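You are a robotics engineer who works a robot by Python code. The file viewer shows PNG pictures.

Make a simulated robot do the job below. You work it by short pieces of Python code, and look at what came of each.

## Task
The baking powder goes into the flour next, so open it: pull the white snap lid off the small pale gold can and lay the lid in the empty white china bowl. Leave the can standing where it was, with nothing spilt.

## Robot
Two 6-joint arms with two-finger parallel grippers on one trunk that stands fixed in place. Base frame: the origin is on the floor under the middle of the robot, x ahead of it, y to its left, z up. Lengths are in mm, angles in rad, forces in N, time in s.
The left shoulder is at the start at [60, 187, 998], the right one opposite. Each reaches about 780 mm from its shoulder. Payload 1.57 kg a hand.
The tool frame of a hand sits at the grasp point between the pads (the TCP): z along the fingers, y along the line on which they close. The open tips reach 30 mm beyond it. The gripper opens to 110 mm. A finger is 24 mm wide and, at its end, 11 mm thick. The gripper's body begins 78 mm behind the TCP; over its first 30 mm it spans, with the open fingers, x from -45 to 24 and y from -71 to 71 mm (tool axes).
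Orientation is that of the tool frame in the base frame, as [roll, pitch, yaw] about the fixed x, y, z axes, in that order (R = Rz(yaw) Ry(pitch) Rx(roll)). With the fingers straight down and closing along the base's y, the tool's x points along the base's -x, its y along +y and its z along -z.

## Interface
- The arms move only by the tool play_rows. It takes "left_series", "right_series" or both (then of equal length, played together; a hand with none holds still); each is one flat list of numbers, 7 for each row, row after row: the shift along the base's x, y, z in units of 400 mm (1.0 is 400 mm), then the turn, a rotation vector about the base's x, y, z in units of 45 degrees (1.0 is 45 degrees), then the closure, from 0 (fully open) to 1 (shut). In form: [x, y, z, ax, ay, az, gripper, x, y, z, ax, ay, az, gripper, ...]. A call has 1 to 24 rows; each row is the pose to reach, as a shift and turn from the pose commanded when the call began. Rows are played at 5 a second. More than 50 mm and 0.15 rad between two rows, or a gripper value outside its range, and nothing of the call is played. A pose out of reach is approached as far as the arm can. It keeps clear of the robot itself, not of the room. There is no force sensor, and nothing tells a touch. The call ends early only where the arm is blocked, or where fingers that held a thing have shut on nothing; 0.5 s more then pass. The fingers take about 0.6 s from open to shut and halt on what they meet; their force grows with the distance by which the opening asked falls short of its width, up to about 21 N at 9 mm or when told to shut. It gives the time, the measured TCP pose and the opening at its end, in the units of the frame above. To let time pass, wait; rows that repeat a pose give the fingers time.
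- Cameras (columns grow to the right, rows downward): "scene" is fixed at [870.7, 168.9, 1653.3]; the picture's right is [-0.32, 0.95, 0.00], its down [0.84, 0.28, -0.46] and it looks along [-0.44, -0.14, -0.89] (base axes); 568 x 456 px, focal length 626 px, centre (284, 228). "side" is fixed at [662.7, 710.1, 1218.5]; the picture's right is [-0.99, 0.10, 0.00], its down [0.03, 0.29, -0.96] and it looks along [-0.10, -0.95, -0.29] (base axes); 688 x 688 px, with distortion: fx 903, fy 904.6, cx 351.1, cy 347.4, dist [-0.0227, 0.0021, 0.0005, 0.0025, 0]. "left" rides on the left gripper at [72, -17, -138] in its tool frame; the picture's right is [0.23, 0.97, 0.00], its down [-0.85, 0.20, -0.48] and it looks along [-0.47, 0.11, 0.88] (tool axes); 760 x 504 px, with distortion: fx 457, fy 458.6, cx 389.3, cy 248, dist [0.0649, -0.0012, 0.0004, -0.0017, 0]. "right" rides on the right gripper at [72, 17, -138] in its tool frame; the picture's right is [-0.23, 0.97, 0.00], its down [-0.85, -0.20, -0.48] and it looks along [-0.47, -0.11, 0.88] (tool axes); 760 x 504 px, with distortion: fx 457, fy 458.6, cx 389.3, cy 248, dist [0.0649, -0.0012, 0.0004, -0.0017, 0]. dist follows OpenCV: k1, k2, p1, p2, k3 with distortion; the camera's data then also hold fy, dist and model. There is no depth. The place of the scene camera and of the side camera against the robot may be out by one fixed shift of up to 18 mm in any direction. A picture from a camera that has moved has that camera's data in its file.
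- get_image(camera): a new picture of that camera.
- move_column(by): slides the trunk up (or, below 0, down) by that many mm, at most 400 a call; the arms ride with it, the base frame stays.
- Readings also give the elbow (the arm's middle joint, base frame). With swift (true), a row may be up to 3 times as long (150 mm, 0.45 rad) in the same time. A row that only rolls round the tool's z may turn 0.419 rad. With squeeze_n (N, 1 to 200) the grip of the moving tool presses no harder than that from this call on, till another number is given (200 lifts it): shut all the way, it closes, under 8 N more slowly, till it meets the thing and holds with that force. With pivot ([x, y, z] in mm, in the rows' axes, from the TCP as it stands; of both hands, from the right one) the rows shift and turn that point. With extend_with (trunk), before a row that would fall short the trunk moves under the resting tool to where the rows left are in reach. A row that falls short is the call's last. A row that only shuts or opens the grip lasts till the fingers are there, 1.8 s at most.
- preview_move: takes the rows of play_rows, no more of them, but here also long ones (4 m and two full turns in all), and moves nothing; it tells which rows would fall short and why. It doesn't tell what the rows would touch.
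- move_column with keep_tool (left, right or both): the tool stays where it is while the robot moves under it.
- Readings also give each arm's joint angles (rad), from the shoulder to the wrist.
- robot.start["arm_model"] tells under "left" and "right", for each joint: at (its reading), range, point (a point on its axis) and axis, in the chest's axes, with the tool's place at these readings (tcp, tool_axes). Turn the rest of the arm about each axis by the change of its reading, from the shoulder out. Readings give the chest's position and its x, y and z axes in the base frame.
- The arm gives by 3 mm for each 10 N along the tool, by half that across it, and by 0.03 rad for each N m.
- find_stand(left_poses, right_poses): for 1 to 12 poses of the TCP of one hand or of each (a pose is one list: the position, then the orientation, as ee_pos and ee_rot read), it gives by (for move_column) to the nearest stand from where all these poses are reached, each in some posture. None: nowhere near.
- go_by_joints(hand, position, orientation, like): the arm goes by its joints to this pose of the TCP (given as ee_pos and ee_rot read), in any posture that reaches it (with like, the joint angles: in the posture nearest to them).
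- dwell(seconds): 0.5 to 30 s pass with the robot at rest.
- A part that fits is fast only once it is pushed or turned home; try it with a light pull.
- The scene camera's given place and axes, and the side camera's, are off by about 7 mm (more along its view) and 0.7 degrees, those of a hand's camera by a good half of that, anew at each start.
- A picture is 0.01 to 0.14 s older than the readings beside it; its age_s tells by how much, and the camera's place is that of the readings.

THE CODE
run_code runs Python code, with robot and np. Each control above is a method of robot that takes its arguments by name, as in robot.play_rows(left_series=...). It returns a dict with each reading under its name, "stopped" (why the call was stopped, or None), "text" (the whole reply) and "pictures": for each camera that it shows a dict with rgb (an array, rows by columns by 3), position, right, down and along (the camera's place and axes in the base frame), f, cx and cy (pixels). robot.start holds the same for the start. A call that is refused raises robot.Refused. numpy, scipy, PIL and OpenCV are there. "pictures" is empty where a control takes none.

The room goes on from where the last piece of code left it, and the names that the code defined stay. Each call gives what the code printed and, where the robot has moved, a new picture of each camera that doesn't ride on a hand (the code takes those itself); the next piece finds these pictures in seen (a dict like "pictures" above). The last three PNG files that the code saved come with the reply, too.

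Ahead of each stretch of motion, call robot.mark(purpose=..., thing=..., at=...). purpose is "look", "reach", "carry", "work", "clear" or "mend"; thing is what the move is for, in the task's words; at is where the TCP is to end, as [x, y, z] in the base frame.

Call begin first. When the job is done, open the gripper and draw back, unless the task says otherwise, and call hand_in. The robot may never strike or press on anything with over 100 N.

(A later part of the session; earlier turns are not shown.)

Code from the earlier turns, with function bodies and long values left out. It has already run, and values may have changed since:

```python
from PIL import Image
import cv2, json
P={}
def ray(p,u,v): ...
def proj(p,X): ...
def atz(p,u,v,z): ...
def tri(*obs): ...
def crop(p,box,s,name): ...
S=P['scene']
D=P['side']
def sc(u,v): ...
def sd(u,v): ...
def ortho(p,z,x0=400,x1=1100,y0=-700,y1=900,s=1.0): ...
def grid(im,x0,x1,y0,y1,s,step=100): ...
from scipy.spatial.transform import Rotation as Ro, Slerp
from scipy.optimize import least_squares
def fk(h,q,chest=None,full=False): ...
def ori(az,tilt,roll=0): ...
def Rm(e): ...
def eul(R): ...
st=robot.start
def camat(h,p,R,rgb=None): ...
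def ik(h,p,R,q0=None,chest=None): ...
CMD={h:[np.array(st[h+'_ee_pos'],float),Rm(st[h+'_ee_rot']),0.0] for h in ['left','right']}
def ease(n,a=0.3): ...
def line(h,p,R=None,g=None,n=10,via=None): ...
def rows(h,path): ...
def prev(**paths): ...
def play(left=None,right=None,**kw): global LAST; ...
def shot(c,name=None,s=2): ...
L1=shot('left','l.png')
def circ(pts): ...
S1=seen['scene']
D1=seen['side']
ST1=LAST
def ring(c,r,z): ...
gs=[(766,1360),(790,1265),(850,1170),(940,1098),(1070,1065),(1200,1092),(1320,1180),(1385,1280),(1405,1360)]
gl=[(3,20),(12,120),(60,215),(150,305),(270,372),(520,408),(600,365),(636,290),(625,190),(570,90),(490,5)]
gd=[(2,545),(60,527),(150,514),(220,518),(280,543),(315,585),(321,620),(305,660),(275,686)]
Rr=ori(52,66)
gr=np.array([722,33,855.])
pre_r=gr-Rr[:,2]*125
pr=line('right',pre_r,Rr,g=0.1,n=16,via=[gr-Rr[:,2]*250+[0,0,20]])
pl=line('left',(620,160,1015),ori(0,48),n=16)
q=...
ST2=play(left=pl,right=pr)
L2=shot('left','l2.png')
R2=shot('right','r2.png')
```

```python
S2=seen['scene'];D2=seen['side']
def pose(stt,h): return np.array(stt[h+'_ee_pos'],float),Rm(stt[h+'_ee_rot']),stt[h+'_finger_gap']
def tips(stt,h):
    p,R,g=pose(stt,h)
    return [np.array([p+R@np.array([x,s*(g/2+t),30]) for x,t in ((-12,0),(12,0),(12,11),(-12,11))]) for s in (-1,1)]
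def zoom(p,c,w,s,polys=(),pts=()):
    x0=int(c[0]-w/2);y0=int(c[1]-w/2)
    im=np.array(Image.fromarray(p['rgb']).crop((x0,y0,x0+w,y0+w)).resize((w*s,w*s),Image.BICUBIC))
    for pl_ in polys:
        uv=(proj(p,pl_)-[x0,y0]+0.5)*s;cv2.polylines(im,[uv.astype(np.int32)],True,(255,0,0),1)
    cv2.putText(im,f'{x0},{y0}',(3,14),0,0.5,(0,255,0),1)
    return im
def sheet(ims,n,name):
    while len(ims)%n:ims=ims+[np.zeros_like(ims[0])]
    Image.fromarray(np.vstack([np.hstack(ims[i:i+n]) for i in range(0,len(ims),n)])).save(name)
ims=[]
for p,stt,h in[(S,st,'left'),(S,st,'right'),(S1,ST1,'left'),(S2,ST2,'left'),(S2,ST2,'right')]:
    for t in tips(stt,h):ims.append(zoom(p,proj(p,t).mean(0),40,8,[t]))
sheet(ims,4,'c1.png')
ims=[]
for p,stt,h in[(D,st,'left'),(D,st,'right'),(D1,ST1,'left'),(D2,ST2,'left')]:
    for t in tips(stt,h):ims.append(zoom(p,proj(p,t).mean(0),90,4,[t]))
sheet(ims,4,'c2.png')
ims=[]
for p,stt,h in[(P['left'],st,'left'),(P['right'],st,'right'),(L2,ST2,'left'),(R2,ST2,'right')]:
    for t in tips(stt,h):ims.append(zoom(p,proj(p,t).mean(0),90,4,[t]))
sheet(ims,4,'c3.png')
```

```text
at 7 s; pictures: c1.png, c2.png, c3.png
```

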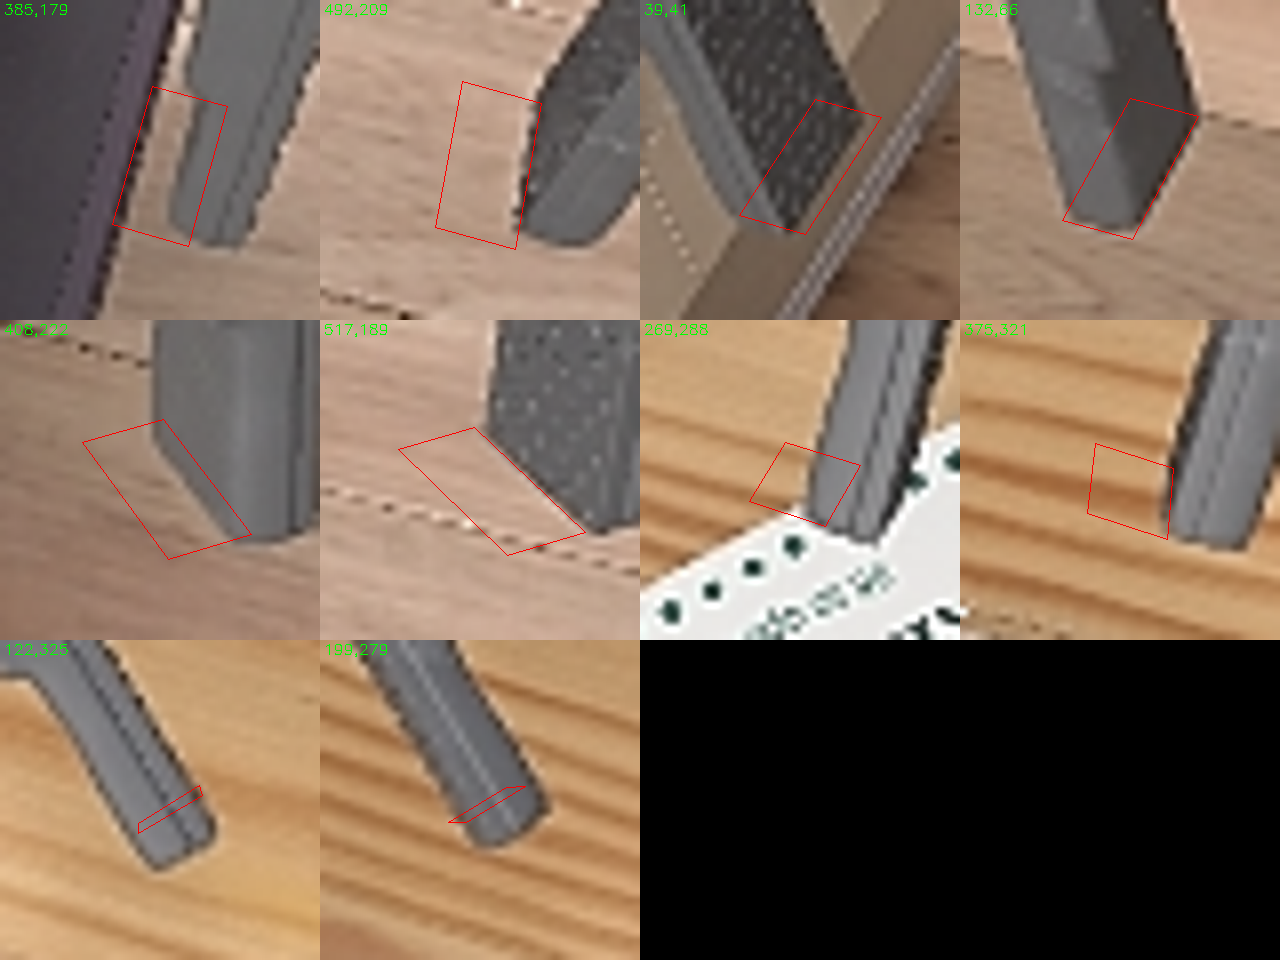

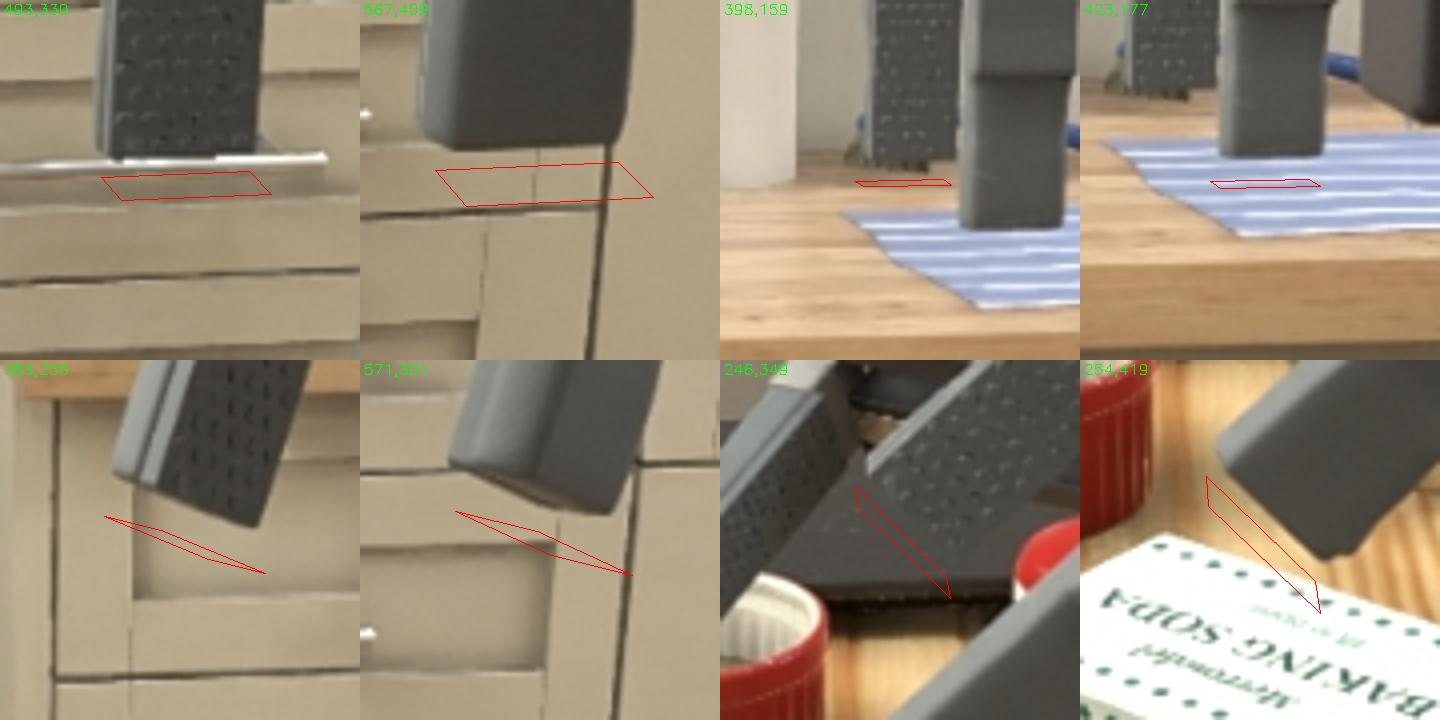

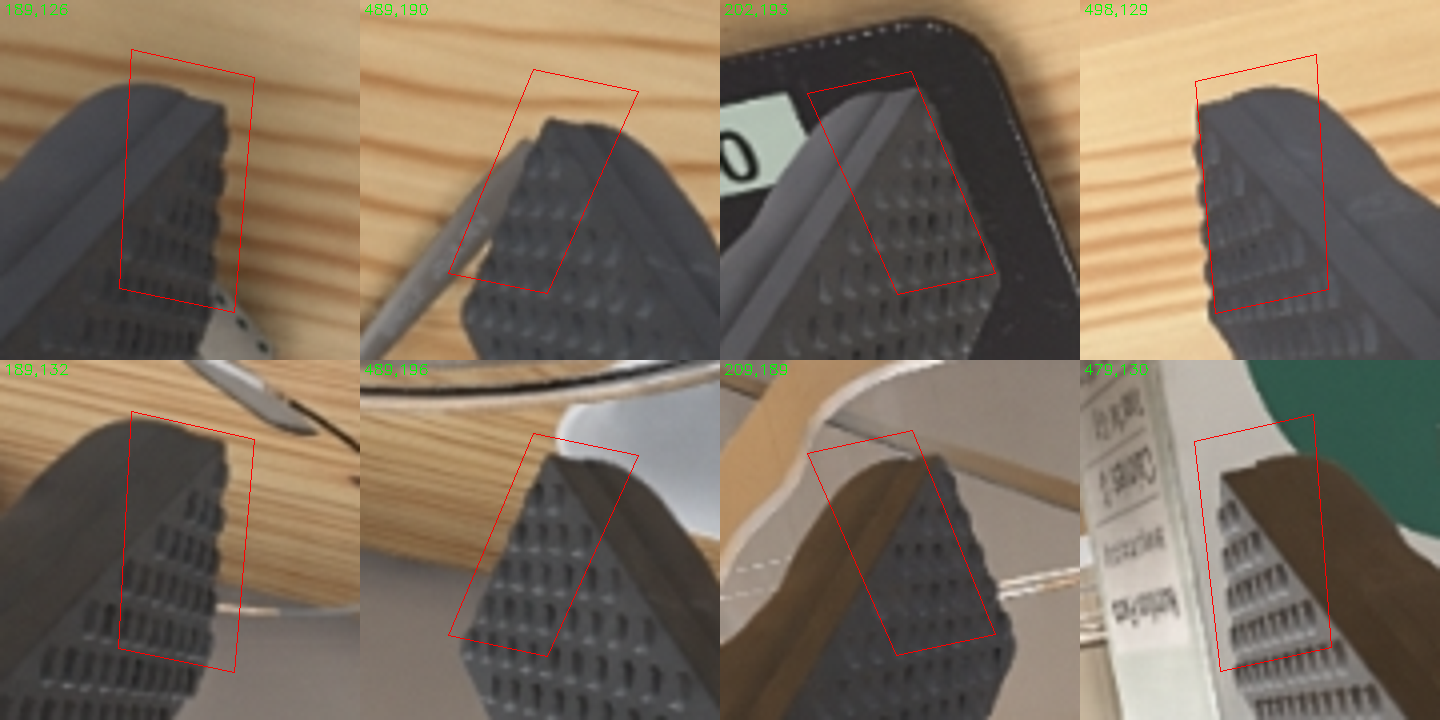

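```python
r=robot.get_image(camera='left');print(r['text']);L2b=r['pictures']['left'];print(L2b['position'],L2['position'],L2b['along'],L2['along'])
ST2b=r
for p,stt,h in[(P['left'],st,'left'),(L1,ST1,'left'),(L2,ST2,'left'),(P['right'],st,'right'),(R2,ST2,'right')]:
    pp,R,g=pose(stt,h);print(R.T@(p['position']-pp),R.T@p['along'],R.T@p['right'])
def gz(p,box,s,step=10):
    im=np.array(Image.fromarray(p['rgb']).crop(box).resize(((box[2]-box[0])*s,(box[3]-box[1])*s),Image.BICUBIC))
    return im
Image.fromarray(gz(R2,(280,0,540,250),5)).save('d1.png')
Image.fromarray(gz(L2,(520,130,760,270),6)).save('d2.png')
Image.fromarray(gz(L2,(70,0,400,110),5)).save('d3.png')
```

```text
taken
[ 469.   142.7 1053.4] [ 469.   142.7 1053.4] [ 0.965  0.106 -0.24 ] [ 0.965  0.106 -0.24 ]
[  70.487  -16.979 -138.332] [-0.466  0.11   0.878] [ 0.225  0.974 -0.002]
[  73.395  -16.719 -139.85 ] [-0.466  0.106  0.878] [0.224 0.975 0.001]
[  72.922  -17.358 -136.833] [-0.467  0.109  0.877] [0.228 0.974 0.   ]
[  72.087   16.203 -138.882] [-0.465 -0.107  0.879] [-0.226  0.974 -0.001]
[  71.106   17.889 -139.662] [-0.465 -0.107  0.879] [-0.228  0.974 -0.002]
at 7 s; pictures: d1.png, d2.png, d3.png
```

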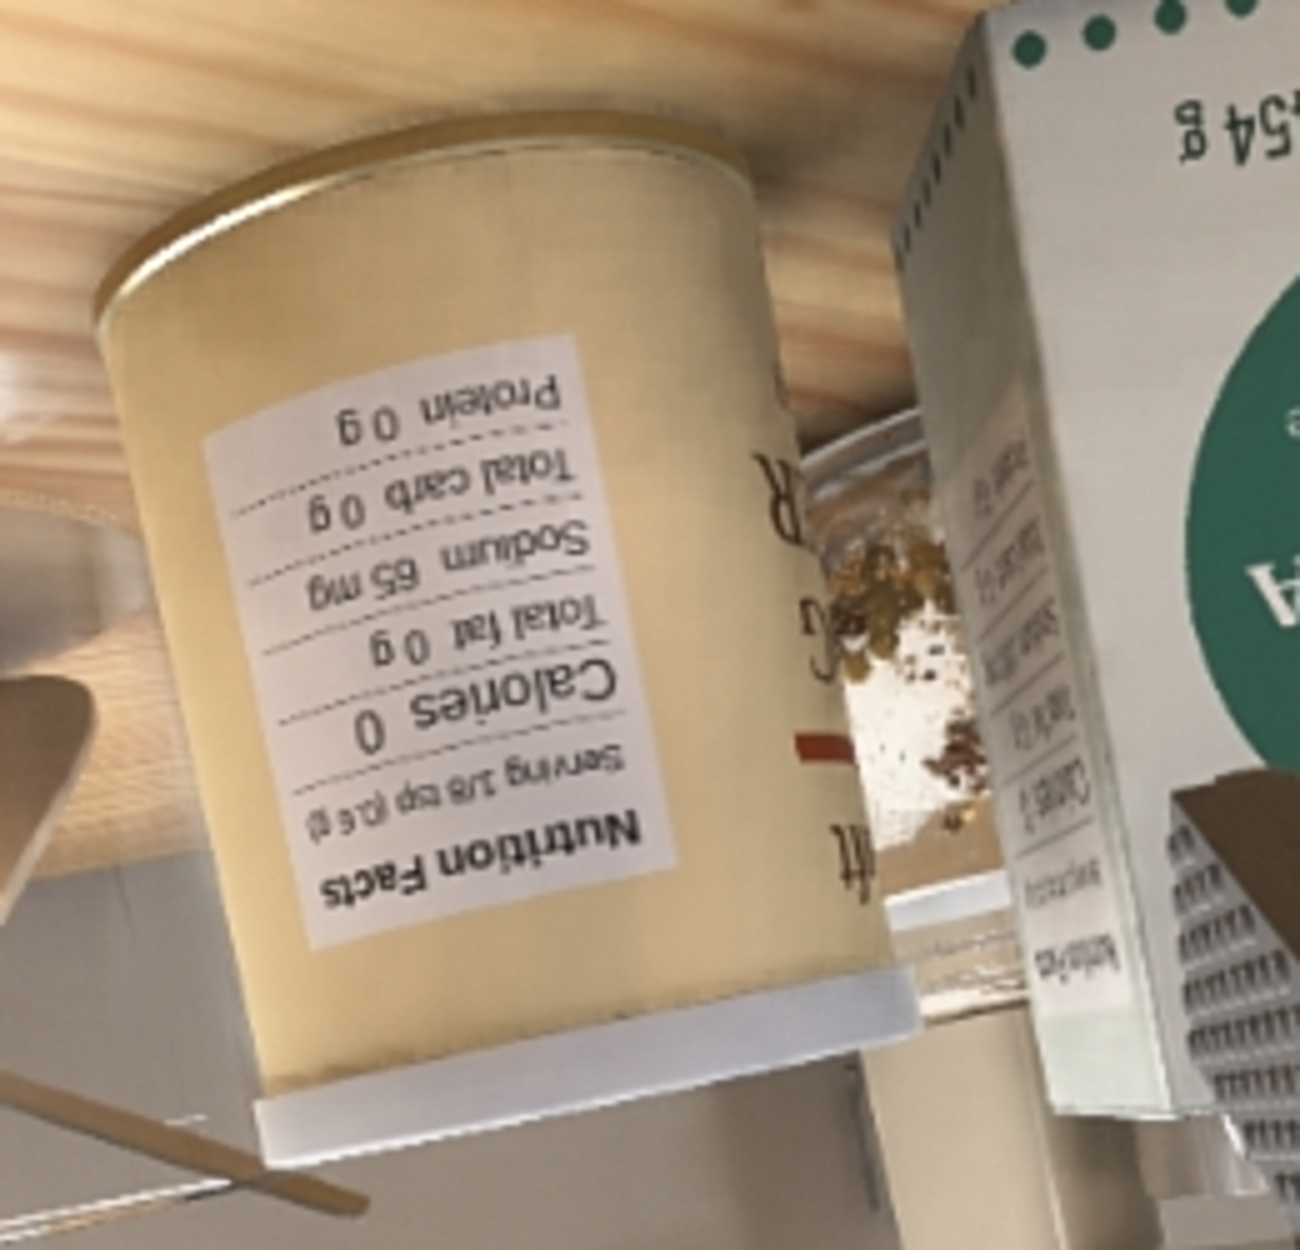

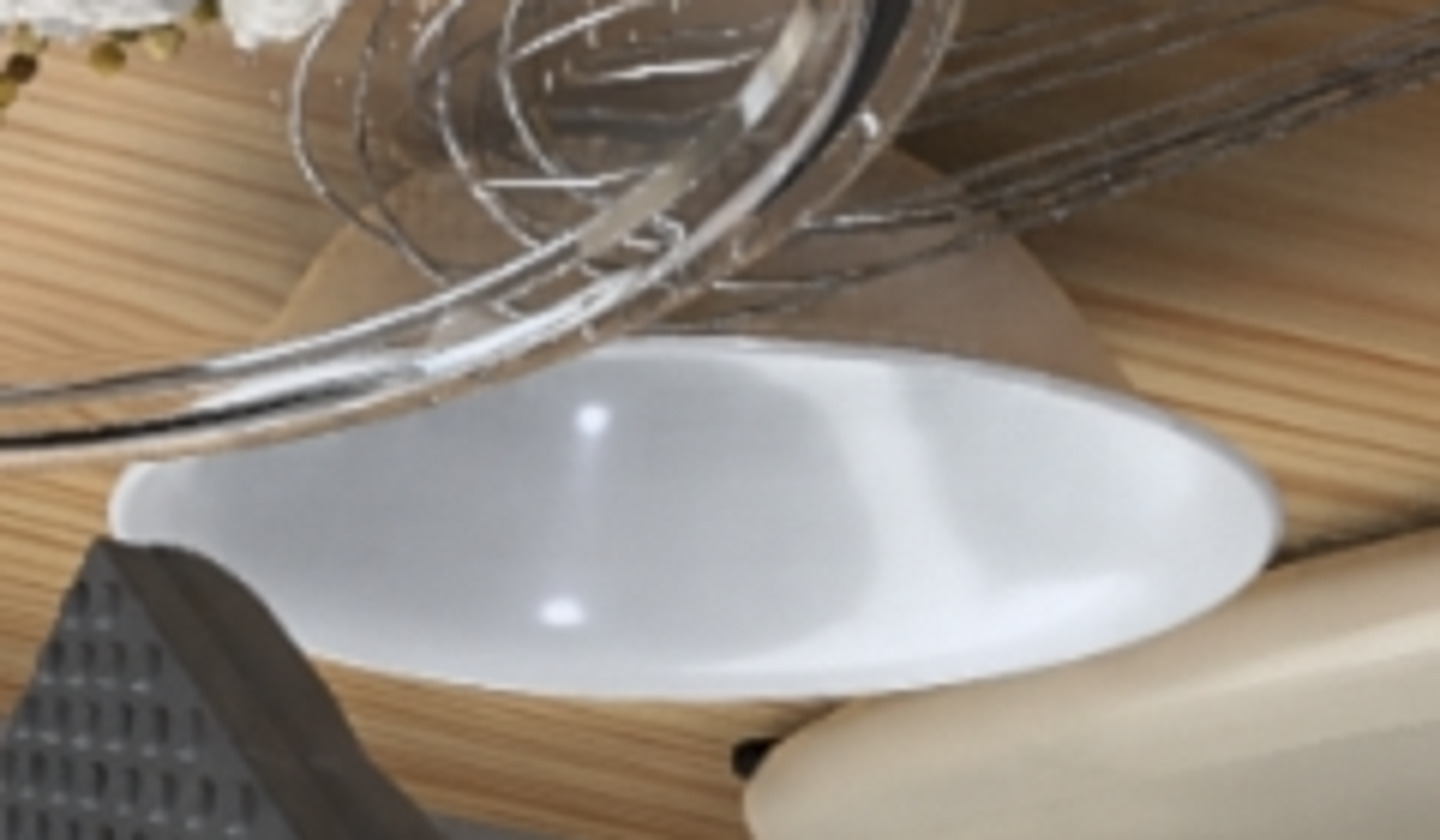

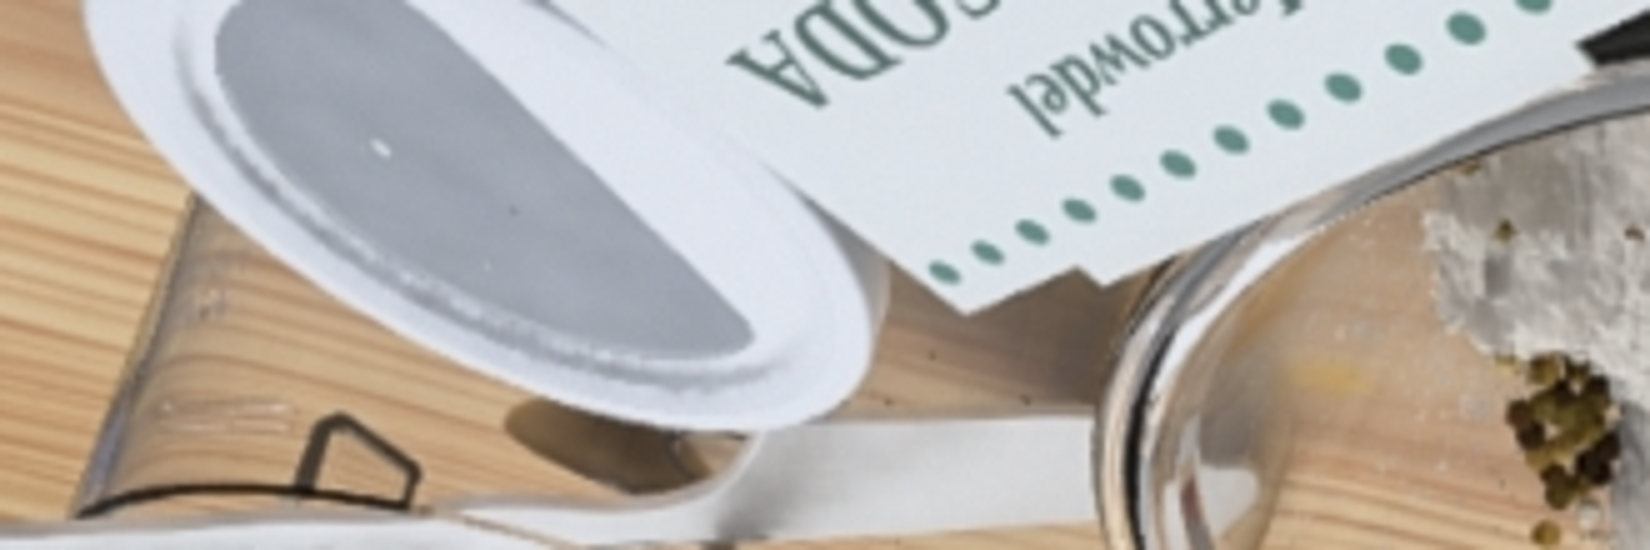

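```python
NOM={'left':(np.array([72.2,-17.0,-138.4]),),'right':(np.array([72.0,17.0,-138.5]),)}
def cmat(p):return np.stack([p['right'],p['down'],p['along']],1)
NOMR={'left':Ro.from_matrix([Rm(s_['left_ee_rot']).T@cmat(p) for p,s_ in[(P['left'],st),(L1,ST1),(L2,ST2)]]).mean().as_matrix(),
      'right':Ro.from_matrix([Rm(s_['right_ee_rot']).T@cmat(p) for p,s_ in[(P['right'],st),(R2,ST2)]]).mean().as_matrix()}
HP={};VIEW={'S':('scene',S,None),'D':('side',D,None)}
def addview(n,h,p,stt):
    pp,R,g=pose(stt,h);Rc=cmat(p)@NOMR[h].T;pc=p['position']-Rc@NOM[h][0]
    HP[n]=((pp+pc)/2,Ro.from_matrix([R,Rc]).mean().as_matrix(),g);VIEW[n]=(h,p,n)
addview('L0','left',P['left'],st);addview('L1','left',L1,ST1);addview('L2','left',L2,ST2);addview('R0','right',P['right'],st);addview('R2','right',R2,ST2)
def Z(x0,y0,s):return lambda u,v:(x0+u/s,y0+v/s)
zs=Z(160,280,6);zd=Z(100,420,4);z1=Z(280,0,5);z2=Z(520,130,6);z3=Z(70,0,5);zl=Z(140,180,4);za=Z(200,170,8);h2=Z(0,0,2);h3=Z(0,0,3)
# robot features: (view, handpose, (x,side,t), uv, sigma)
RF=[('L0','L0',(11.5,-1,0),(244.5,152.25),1.5),('L0','L0',(11.5,1,0),(536.25,219.75),1.5),('L0','L0',(-11.5,1,0),(514.25,270.5),1.5),
('R0','R0',(11.5,-1,0),(252,215),1.5),('R0','R0',(-11.5,-1,0),(272.25,264.25),1.5),('R0','R0',(11.5,1,0),(527.5,155.25),1.5),('R0','R0',(-11.5,1,0),(530.25,209),1.5),
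('S','L0',(-12,-1,5.5),Z(385,179,8)(206,240),.8),('S','L0',(-12,1,5.5),Z(492,209,8)(237,243),.8),('S','R0',(-12,-1,5.5),Z(39,41,8)(125,228),.8),('S','R0',(-12,1,5.5),Z(132,66,8)(141,227),.8),
('S','L1',(-12,-1,5.5),Z(408,222,8)(276,219),.8),('S','L1',(-11.5,1,0),Z(517,189,8)(276,216),.8),('S','L1',(11.5,1,0),Z(517,189,8)(166,108),.8),
('S','L2',(-12,-1,5.5),Z(269,288,8)(200,214),.8),('S','L2',(-12,1,5.5),Z(375,321,8)(242,224),.8),('S','R2',(-12,-1,5.5),Z(122,325,8)(188,215),.8),('S','R2',(-12,1,5.5),Z(199,279,8)(192,197),.8),
('D','L0',(0,1,10),Z(567,409,4)(175,146),1.2),('D','R0',(0,1,10),Z(423,177,4)(195,156),1),('D','L1',(-11.5,-1,0),Z(383,255,4)(156,129),1),('D','L1',(11.5,-1,0),Z(383,255,4)(256,168),1),
('D','L2',(-11.5,-1,0),Z(246,349,4)(152,114),1),('D','L2',(0,1,10),Z(254,419,4)(191,151),1.2)]
SCR=[('L0',[h2(143,717),h2(488,770),h2(1198,895),h2(1473,952)]),('R0',[h2(190,862),h2(428,818),h2(1038,712),h2(1321,667)])]
PT={'A':[('S',zs(522,321)),('D',zd(701,169)),('R2',z1(1175,1118))],
'B':[('S',zs(953,92)),('D',zd(1102,303)),('R2',h2(1431,366))],
'C':[('S',zs(1100,325)),('D',zd(909,428)),('L0',zl(320,393))],
'Dd':[('S',zs(666,568)),('D',zd(497,276)),('R2',z1(1054,1112)),('L2',z3(967,315))],
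'd1':[('S',zs(665,537)),('D',zd(529,265)),('L2',z3(944,272))],
'd6':[('S',zs(824,450)),('D',zd(664,316)),('L2',z3(1178,163))],
'd11':[('S',zs(979,365)),('D',zd(813,371)),('L2',z3(1466,28))],
's1':[('S',zs(301,590)),('D',zd(403,194)),('L2',z3(379,148))],
's2':[('S',zs(297,685)),('D',zd(318,209)),('L2',z3(489,267))],
'spoon':[('L1',h2(753,250)),('L0',zl(1293,527))],'spend':[('L1',h2(961,183)),('S',Z(448,356,8)(675,215))],
'loop':[('L1',h2(1127,340)),('L0',Z(560,180,5)(625,310))],
'hole':[('S',h3(67,1181)),('D',zd(197,126))],
'jsp':[('L2',h2(535,299)),('R2',z1(368,1205)),('D',Z(0,300,3)(216,562))]}
TP={'knot':[('L1',za(1257,34)),('L0',zl(1345,744))]}
BOT=[('A','R2',z1(985,14)),('Dd','R2',z1(890,238)),('C','L0',zl(474,137)),('C','D',zd(915,968)),('B','D',zd(1102,826)),('B','R0',(722,139))]
CIR=[('lidtop','S',[zs(*x) for x in[(143,650),(180,530),(260,458),(360,433),(460,465),(165,750)]],.7),
('lidtop','L2',[z3(*x) for x in[(85,10),(120,105),(200,200),(320,290),(450,360),(600,415),(730,431),(830,410),(871,335)]],.7),
('lidtop','D',[zd(*x) for x in[(180,240),(230,178),(310,147),(400,136),(490,147),(560,185)]],.7),
('lidtop','R2',[z1(*x) for x in[(400,1142),(600,1099),(800,1057)]],.7),
('lidbot','R2',[z1(*x) for x in[(400,1066),(600,1021),(800,981)]],.7),
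('lidbot','D',[zd(*x) for x in[(250,326),(350,340),(450,329)]],.8),
('base','R2',[z1(*x) for x in[(140,243),(250,177),(400,129),(560,108),(690,122)]],.8),
('white','L1',[za(*x) for x in[(133,600),(200,735),(350,850),(570,948),(830,995),(1050,948),(1150,850),(1178,745),(1120,620),(950,478),(750,397),(500,362),(330,385)]],.7),
('white','L2',[z2(*x) for x in[(108,512),(135,465),(320,657),(500,686),(720,700),(950,686),(1130,648),(1240,590),(1283,520),(1220,440),(1080,382),(900,350),(700,337)]],.7),
('glass','S',[h3(*x) for x in gs],1.5),('glass','D',gd,3),('glass','L1',[h2(*x) for x in gl[:-2]],2),
('glass','L2',[h2(*x) for x in[(577,190),(620,285),(720,355),(860,398),(1020,412),(1180,393),(1310,325),(1365,225)]],2)]
TAN=[('lid','R2',z1(260,1135)),('lid','R2',z1(917,1000)),('can','R2',z1(115,400)),('can','R2',z1(185,720)),('can','R2',z1(258,1050)),('can','R2',z1(765,260)),('can','R2',z1(893,940)),('can','D',zd(197,350)),('can','D',zd(213,600))]
PAR={}
def par(n,v,sig=None):PAR[n]=[np.atleast_1d(np.array(v,float)),np.atleast_1d(np.array(v,float)),None if sig is None else np.atleast_1d(np.array(sig,float))]
for c in('scene','side'):par(c,np.zeros(6),[12,12,12,12,12,12])
for c in('left','right'):par(c,np.zeros(6),[3,3,3,6,6,6])
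for c in('scene','side','left','right'):par('f'+c,0,2)
for n in HP:par('p'+n,np.zeros(6),[.7,.7,.7,1.5,1.5,1.5])
par('tipz',29.5,.5);par('scr',[22,40,25,-86],[3,20,20,5]);par('zt',812);par('can',[724,35,38,40,908,900]);par('white',[889,423,86,870]);par('glass',[757,220,122,905])
for n,o in PT.items():par(n,tri(*[(VIEW[v][1],*uv) for v,uv in o])[0])
par('knot',[745,408])
def hp(V,n):
    p,R,g=HP[n];d=V['p'+n];return p+d[:3],Ro.from_rotvec(d[3:]/1000).as_matrix()@R,g
def cam(V,n):
    c,p,hn=VIEW[n];d=V[c];dR=Ro.from_rotvec(d[3:]/1000).as_matrix()
    if hn is None:pos=p['position']+d[:3];M=Ro.from_matrix(cmat(p)).as_matrix()@dR
    else:
        pp,R,g=hp(V,hn);pos=pp+R@(NOM[c][0]+d[:3]);M=R@NOMR[c]@dR
    q=dict(p);k=1+V['f'+c][0]/1000;q.update(position=pos,right=M[:,0],down=M[:,1],along=M[:,2],f=p['f']*k,fy=p.get('fy',p['f'])*k);return q
def pj(p,X):
    d=np.atleast_2d(X)-p['position'];a=d@p['along'];x=d@p['right']/a;y=d@p['down']/a
    k=p.get('dist',np.zeros(5));r2=x*x+y*y;f=1+k[0]*r2+k[1]*r2*r2
    return np.c_[p['f']*(x*f+2*k[2]*x*y+k[3]*(r2+2*x*x))+p['cx'],p.get('fy',p['f'])*(y*f+k[2]*(r2+2*y*y)+2*k[3]*x*y)+p['cy']]
th=np.linspace(0,2*np.pi,241)
def circle(V,n):
    c=V['can']
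    if n=='lidtop':return ring(c,c[3]-.3,c[4])
    if n=='lidbot':return ring(c,c[3],c[5])
    if n=='base':return ring(c,c[2],V['zt'][0])
    return ring(V[n],V[n][2],V[n][3])
def cdist(uv,pts):
    o=[];m=(uv[1:]+uv[:-1])/2;t=uv[1:]-uv[:-1];t/=np.linalg.norm(t,axis=1)[:,None]
    for q in pts:
        i=np.argmin(((m-q)**2).sum(1));d=q-m[i];o.append(d[0]*t[i,1]-d[1]*t[i,0])
    return np.array(o)
def resid(V):
    C={n:cam(V,n) for n in VIEW};H={n:hp(V,n) for n in HP};o=[]
    for v,hn,(x,s,t),uv,sg in RF:
        p,R,g=H[hn];o.append((('rf',v,hn),(pj(C[v],p+R@[x,s*(g/2+t),V['tipz'][0]])[0]-uv)/sg))
    for v,uvs in SCR:
        p,R,g=H[v];x,a,b,z=V['scr'];o.append((('scr',v),(pj(C[v],np.array([p+R@[x,y,z] for y in(-a,-b,b,a)]))-uvs).ravel()/1.5))
    for n,ob in PT.items():
        for v,uv in ob:o.append(((n,v),(pj(C[v],V[n])[0]-uv)/.7))
    for n,ob in TP.items():
        for v,uv in ob:o.append(((n,v),(pj(C[v],np.r_[V[n],V['zt']])[0]-uv)/.7))
    for n,v,uv in BOT:o.append((('bot',n,v),(pj(C[v],np.r_[V[n][:2],V['zt']])[0]-uv)/1.2))
    for n,v,pts,sg in CIR:
        X=circle(V,n)
        if v[0]=='R' and n in('lidtop','lidbot','base'):
            a0=np.arctan2(*(C[v]['position'][:2]-V['can'][:2])[::-1]);i0=int(round(a0/(2*np.pi)*240));X=X[(np.arange(-55,56)+i0)%240]
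        o.append(((n,v),cdist(pj(C[v],X),np.array(pts))/sg))
    for n,v,uv in TAN:
        oo,r=ray(C[v],*uv);r=r[:2]/np.linalg.norm(r[:2]);d=V['can'][:2]-oo[:2]
        o.append((('tan',n,v),np.array([(abs(d[0]*r[1]-d[1]*r[0])-V['can'][3 if n=='lid' else 2])/.4])))
    for n,(v,v0,sg) in PAR.items():
        if sg is not None:o.append((('prior',n),(V[n]-v0)/sg))
    return o
def solve():
    global V,C,SD
    names=list(PAR);sz=np.cumsum([0]+[len(PAR[n][0]) for n in names])
    un=lambda x:{n:x[a:b] for n,a,b in zip(names,sz,sz[1:])}
    s=least_squares(lambda x:np.concatenate([r for _,r in resid(un(x))]),np.concatenate([PAR[n][0] for n in names]),loss='soft_l1',f_scale=2,max_nfev=25,diff_step=None)
    V=un(s.x);SD=un(np.sqrt(np.diag(np.linalg.pinv(s.jac.T@s.jac))))
    for n in names:PAR[n][0]=V[n]
    C={n:cam(V,n) for n in VIEW};print('cost',s.cost,len(s.fun),len(s.x))
    for k,r in resid(V):
        if np.abs(r).max()>2:print(k,r.round(1))
solve()
for n in V:print(n,V[n].round(1),SD[n].round(1))
```

```text
cost 69.825609124994 326 122
('jsp', 'L2') [-4.6 -0.3]
('jsp', 'R2') [2.8 1. ]
('jsp', 'D') [-1.4  2.9]
('lidtop', 'S') [-0.6 -0.2 -0.2 -0.5 -0.  -2.2]
('glass', 'D') [-2.  -0.7 -0.2 -0.5  0.4  0.8 -1.  -2.4 -1.7]
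('glass', 'L1') [ 3.2 -0.1 -2.3 -2.3 -0.5  0.9  0.6  0.1 -0.6]
('prior', 'left') [-0.6  0.2  2.3  1.   0.3 -0.9]
scene [  0.5  -4.5 -17.   13.6  -1.7   8.2] [3.  2.8 2.3 4.6 3.8 1.8]
side [-3.1  5.  -3.1 -1.5 -6.3 -3. ] [1.7 2.  1.7 2.4 2.4 2.2]
left [-1.8  0.6  6.9  6.2  2.  -5.5] [0.5 0.4 0.7 2.1 2.1 1.8]
right [ 2.7 -1.2 -2.6 -1.4  2.8 -5.6] [0.5 0.5 0.8 2.6 2.4 1.8]
fscene [0.2] [2.]
fside [0.1] [1.9]
fleft [-0.5] [1.7]
fright [-0.2] [1.9]
pL0 [ 0.2 -0.1  0.2  0.4 -0.3  0.3] [0.5 0.5 0.5 1.4 1.4 1.4]
pL1 [ 0.8 -0.2 -0.3 -0.2  0.5 -1. ] [0.5 0.5 0.5 1.3 1.3 1.4]
pL2 [-0.9  0.4  0.6  0.3  0.3  0.4] [0.5 0.5 0.5 1.3 1.4 1.3]
pR0 [-0.   0.1  0.1 -0.4 -0.  -0.3] [0.6 0.6 0.6 1.4 1.5 1.5]
pR2 [-0.1 -0.2 -0.6 -0.2 -0.6  1. ] [0.5 0.6 0.6 1.4 1.5 1.5]
tipz [29.] [0.5]
scr [ 23.7  44.8  24.5 -87.5] [0.9 0.9 0.5 1. ]
zt [801.2] [0.8]
can [721.5  29.4  37.9  39.6 897.9 890.2] [0.7 0.6 0.2 0.2 0.7 0.7]
white [880.9 420.2  83.4 868.9] [3.3 2.5 0.7 2.1]
glass [751.7 214.  121.6 895.1] [1.3 0.8 0.8 1.1]
A [655.1  43.4 911.9] [0.6 0.8 0.7]
B [581.7 112.1 912.3] [0.6 0.8 0.7]
C [620.7 154.  911.5] [0.6 0.7 0.8]
Dd [694.7  86.5 911.9] [0.7 0.6 0.7]
d1 [688.3  84.9 912.2] [0.7 0.6 0.7]
d6 [662.5 109.2 912.2] [0.7 0.6 0.7]
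d11 [636.4 133.5 912.5] [0.6 0.6 0.7]
s1 [716.7  17.5 897.1] [0.8 0.7 0.8]
s2 [734.   23.6 897.3] [0.8 0.7 0.8]
spoon [683.  375.8 799.1] [5.8 4.  9.3]
spend [571.2 408.5 804.1] [1.  1.6 2.5]
loop [557.1 561.4 791.9] [ 3.9 10.6 12.5]
hole [ 792.9 -227.7  808.2] [1.2 1.9 1.8]
jsp [811.2  73.1 909.3] [1.  1.2 0.9]
knot [749.7 412.3] [1.4 1.3]
at 7 s; pictures: none, as the robot has not moved
```

```python
def boxes(h,g):
    B=[]
    for s in(-1,1):
        B+= [('tip',(-12,12),sorted((s*g/2,s*(g/2+11))),(0,30)),('fing',(-12.5,12.5),sorted((s*g/2,s*(g/2+16))),(-86,0))]
    cy=-17 if h=='left' else 17
    B+=[('body',(-24,24),(-56,56),(-122,-78)),('conn',(-45,-24),(-15,15),(-118,-80)),('wrist',(-32,32),(-32,32),(-275,-122)),('cam',(58,92),(cy-15,cy+15),(-162,-130)),('stalk',(30,60),(min(0,cy)-5,max(0,cy)+5),(-165,-145))]
    return B
def corners(b):return np.array([[x,y,z] for x in b[1] for y in b[2] for z in b[3]],float)
def drawhand(c,h,p,R,g,im,s,o=(0,0)):
    for b in boxes(h,g):
        uv=(pj(c,corners(b)@R.T+p)-o)*s
        for i in range(8):
            for k in(1,2,4):
                if not i&k:cv2.line(im,tuple(uv[i].astype(int)),tuple(uv[i|k].astype(int)),(255,0,0),1)
im=gz(D2,(240,40,688,500),3);drawhand(C['D'],'left',*hp(V,'L2'),im,3,(240,40));Image.fromarray(im).save('e1.png')
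im=gz(S2,(20,20,480,380),3)
for h,n in(('left','L2'),('right','R2')):drawhand(C['S'],h,*hp(V,n),im,3,(20,20))
Image.fromarray(im).save('e2.png')
for z in (880,890,900,910):
    print(z,circ([atz(C['S'],u/3,v/3,z) for u,v in[(345,1337),(450,1313),(540,1330),(598,1365)]]+[atz(C['L2'],u/2,v/2,z) for u,v in[(240,196),(530,290),(595,360),(540,390),(190,270)]]+[atz(C['D'],u/3,300+v/3,z) for u,v in[(323,470),(270,412),(240,565)]]))
print('spatula',tri((C['S'],255/3,1285/3),(C['D'],295/3,300+290/3),(C['L2'],35/2,220/2),(C['R2'],270/2,648/2)))
```

```text
880 (array([910.1, -13.6]), np.float64(106.4), np.float64(14.24))
890 (array([897.6,  -4.4]), np.float64(96.6), np.float64(7.1))
900 (array([883.3,   5.6]), np.float64(87.3), np.float64(0.77))
910 (array([864.4,  16.3]), np.float64(77.2), np.float64(7.88))
spatula (array([815.7, -90.9, 923.3]), [2.5, 1.3, 2.6, 1.0])
at 7 s; pictures: e1.png, e2.png
```

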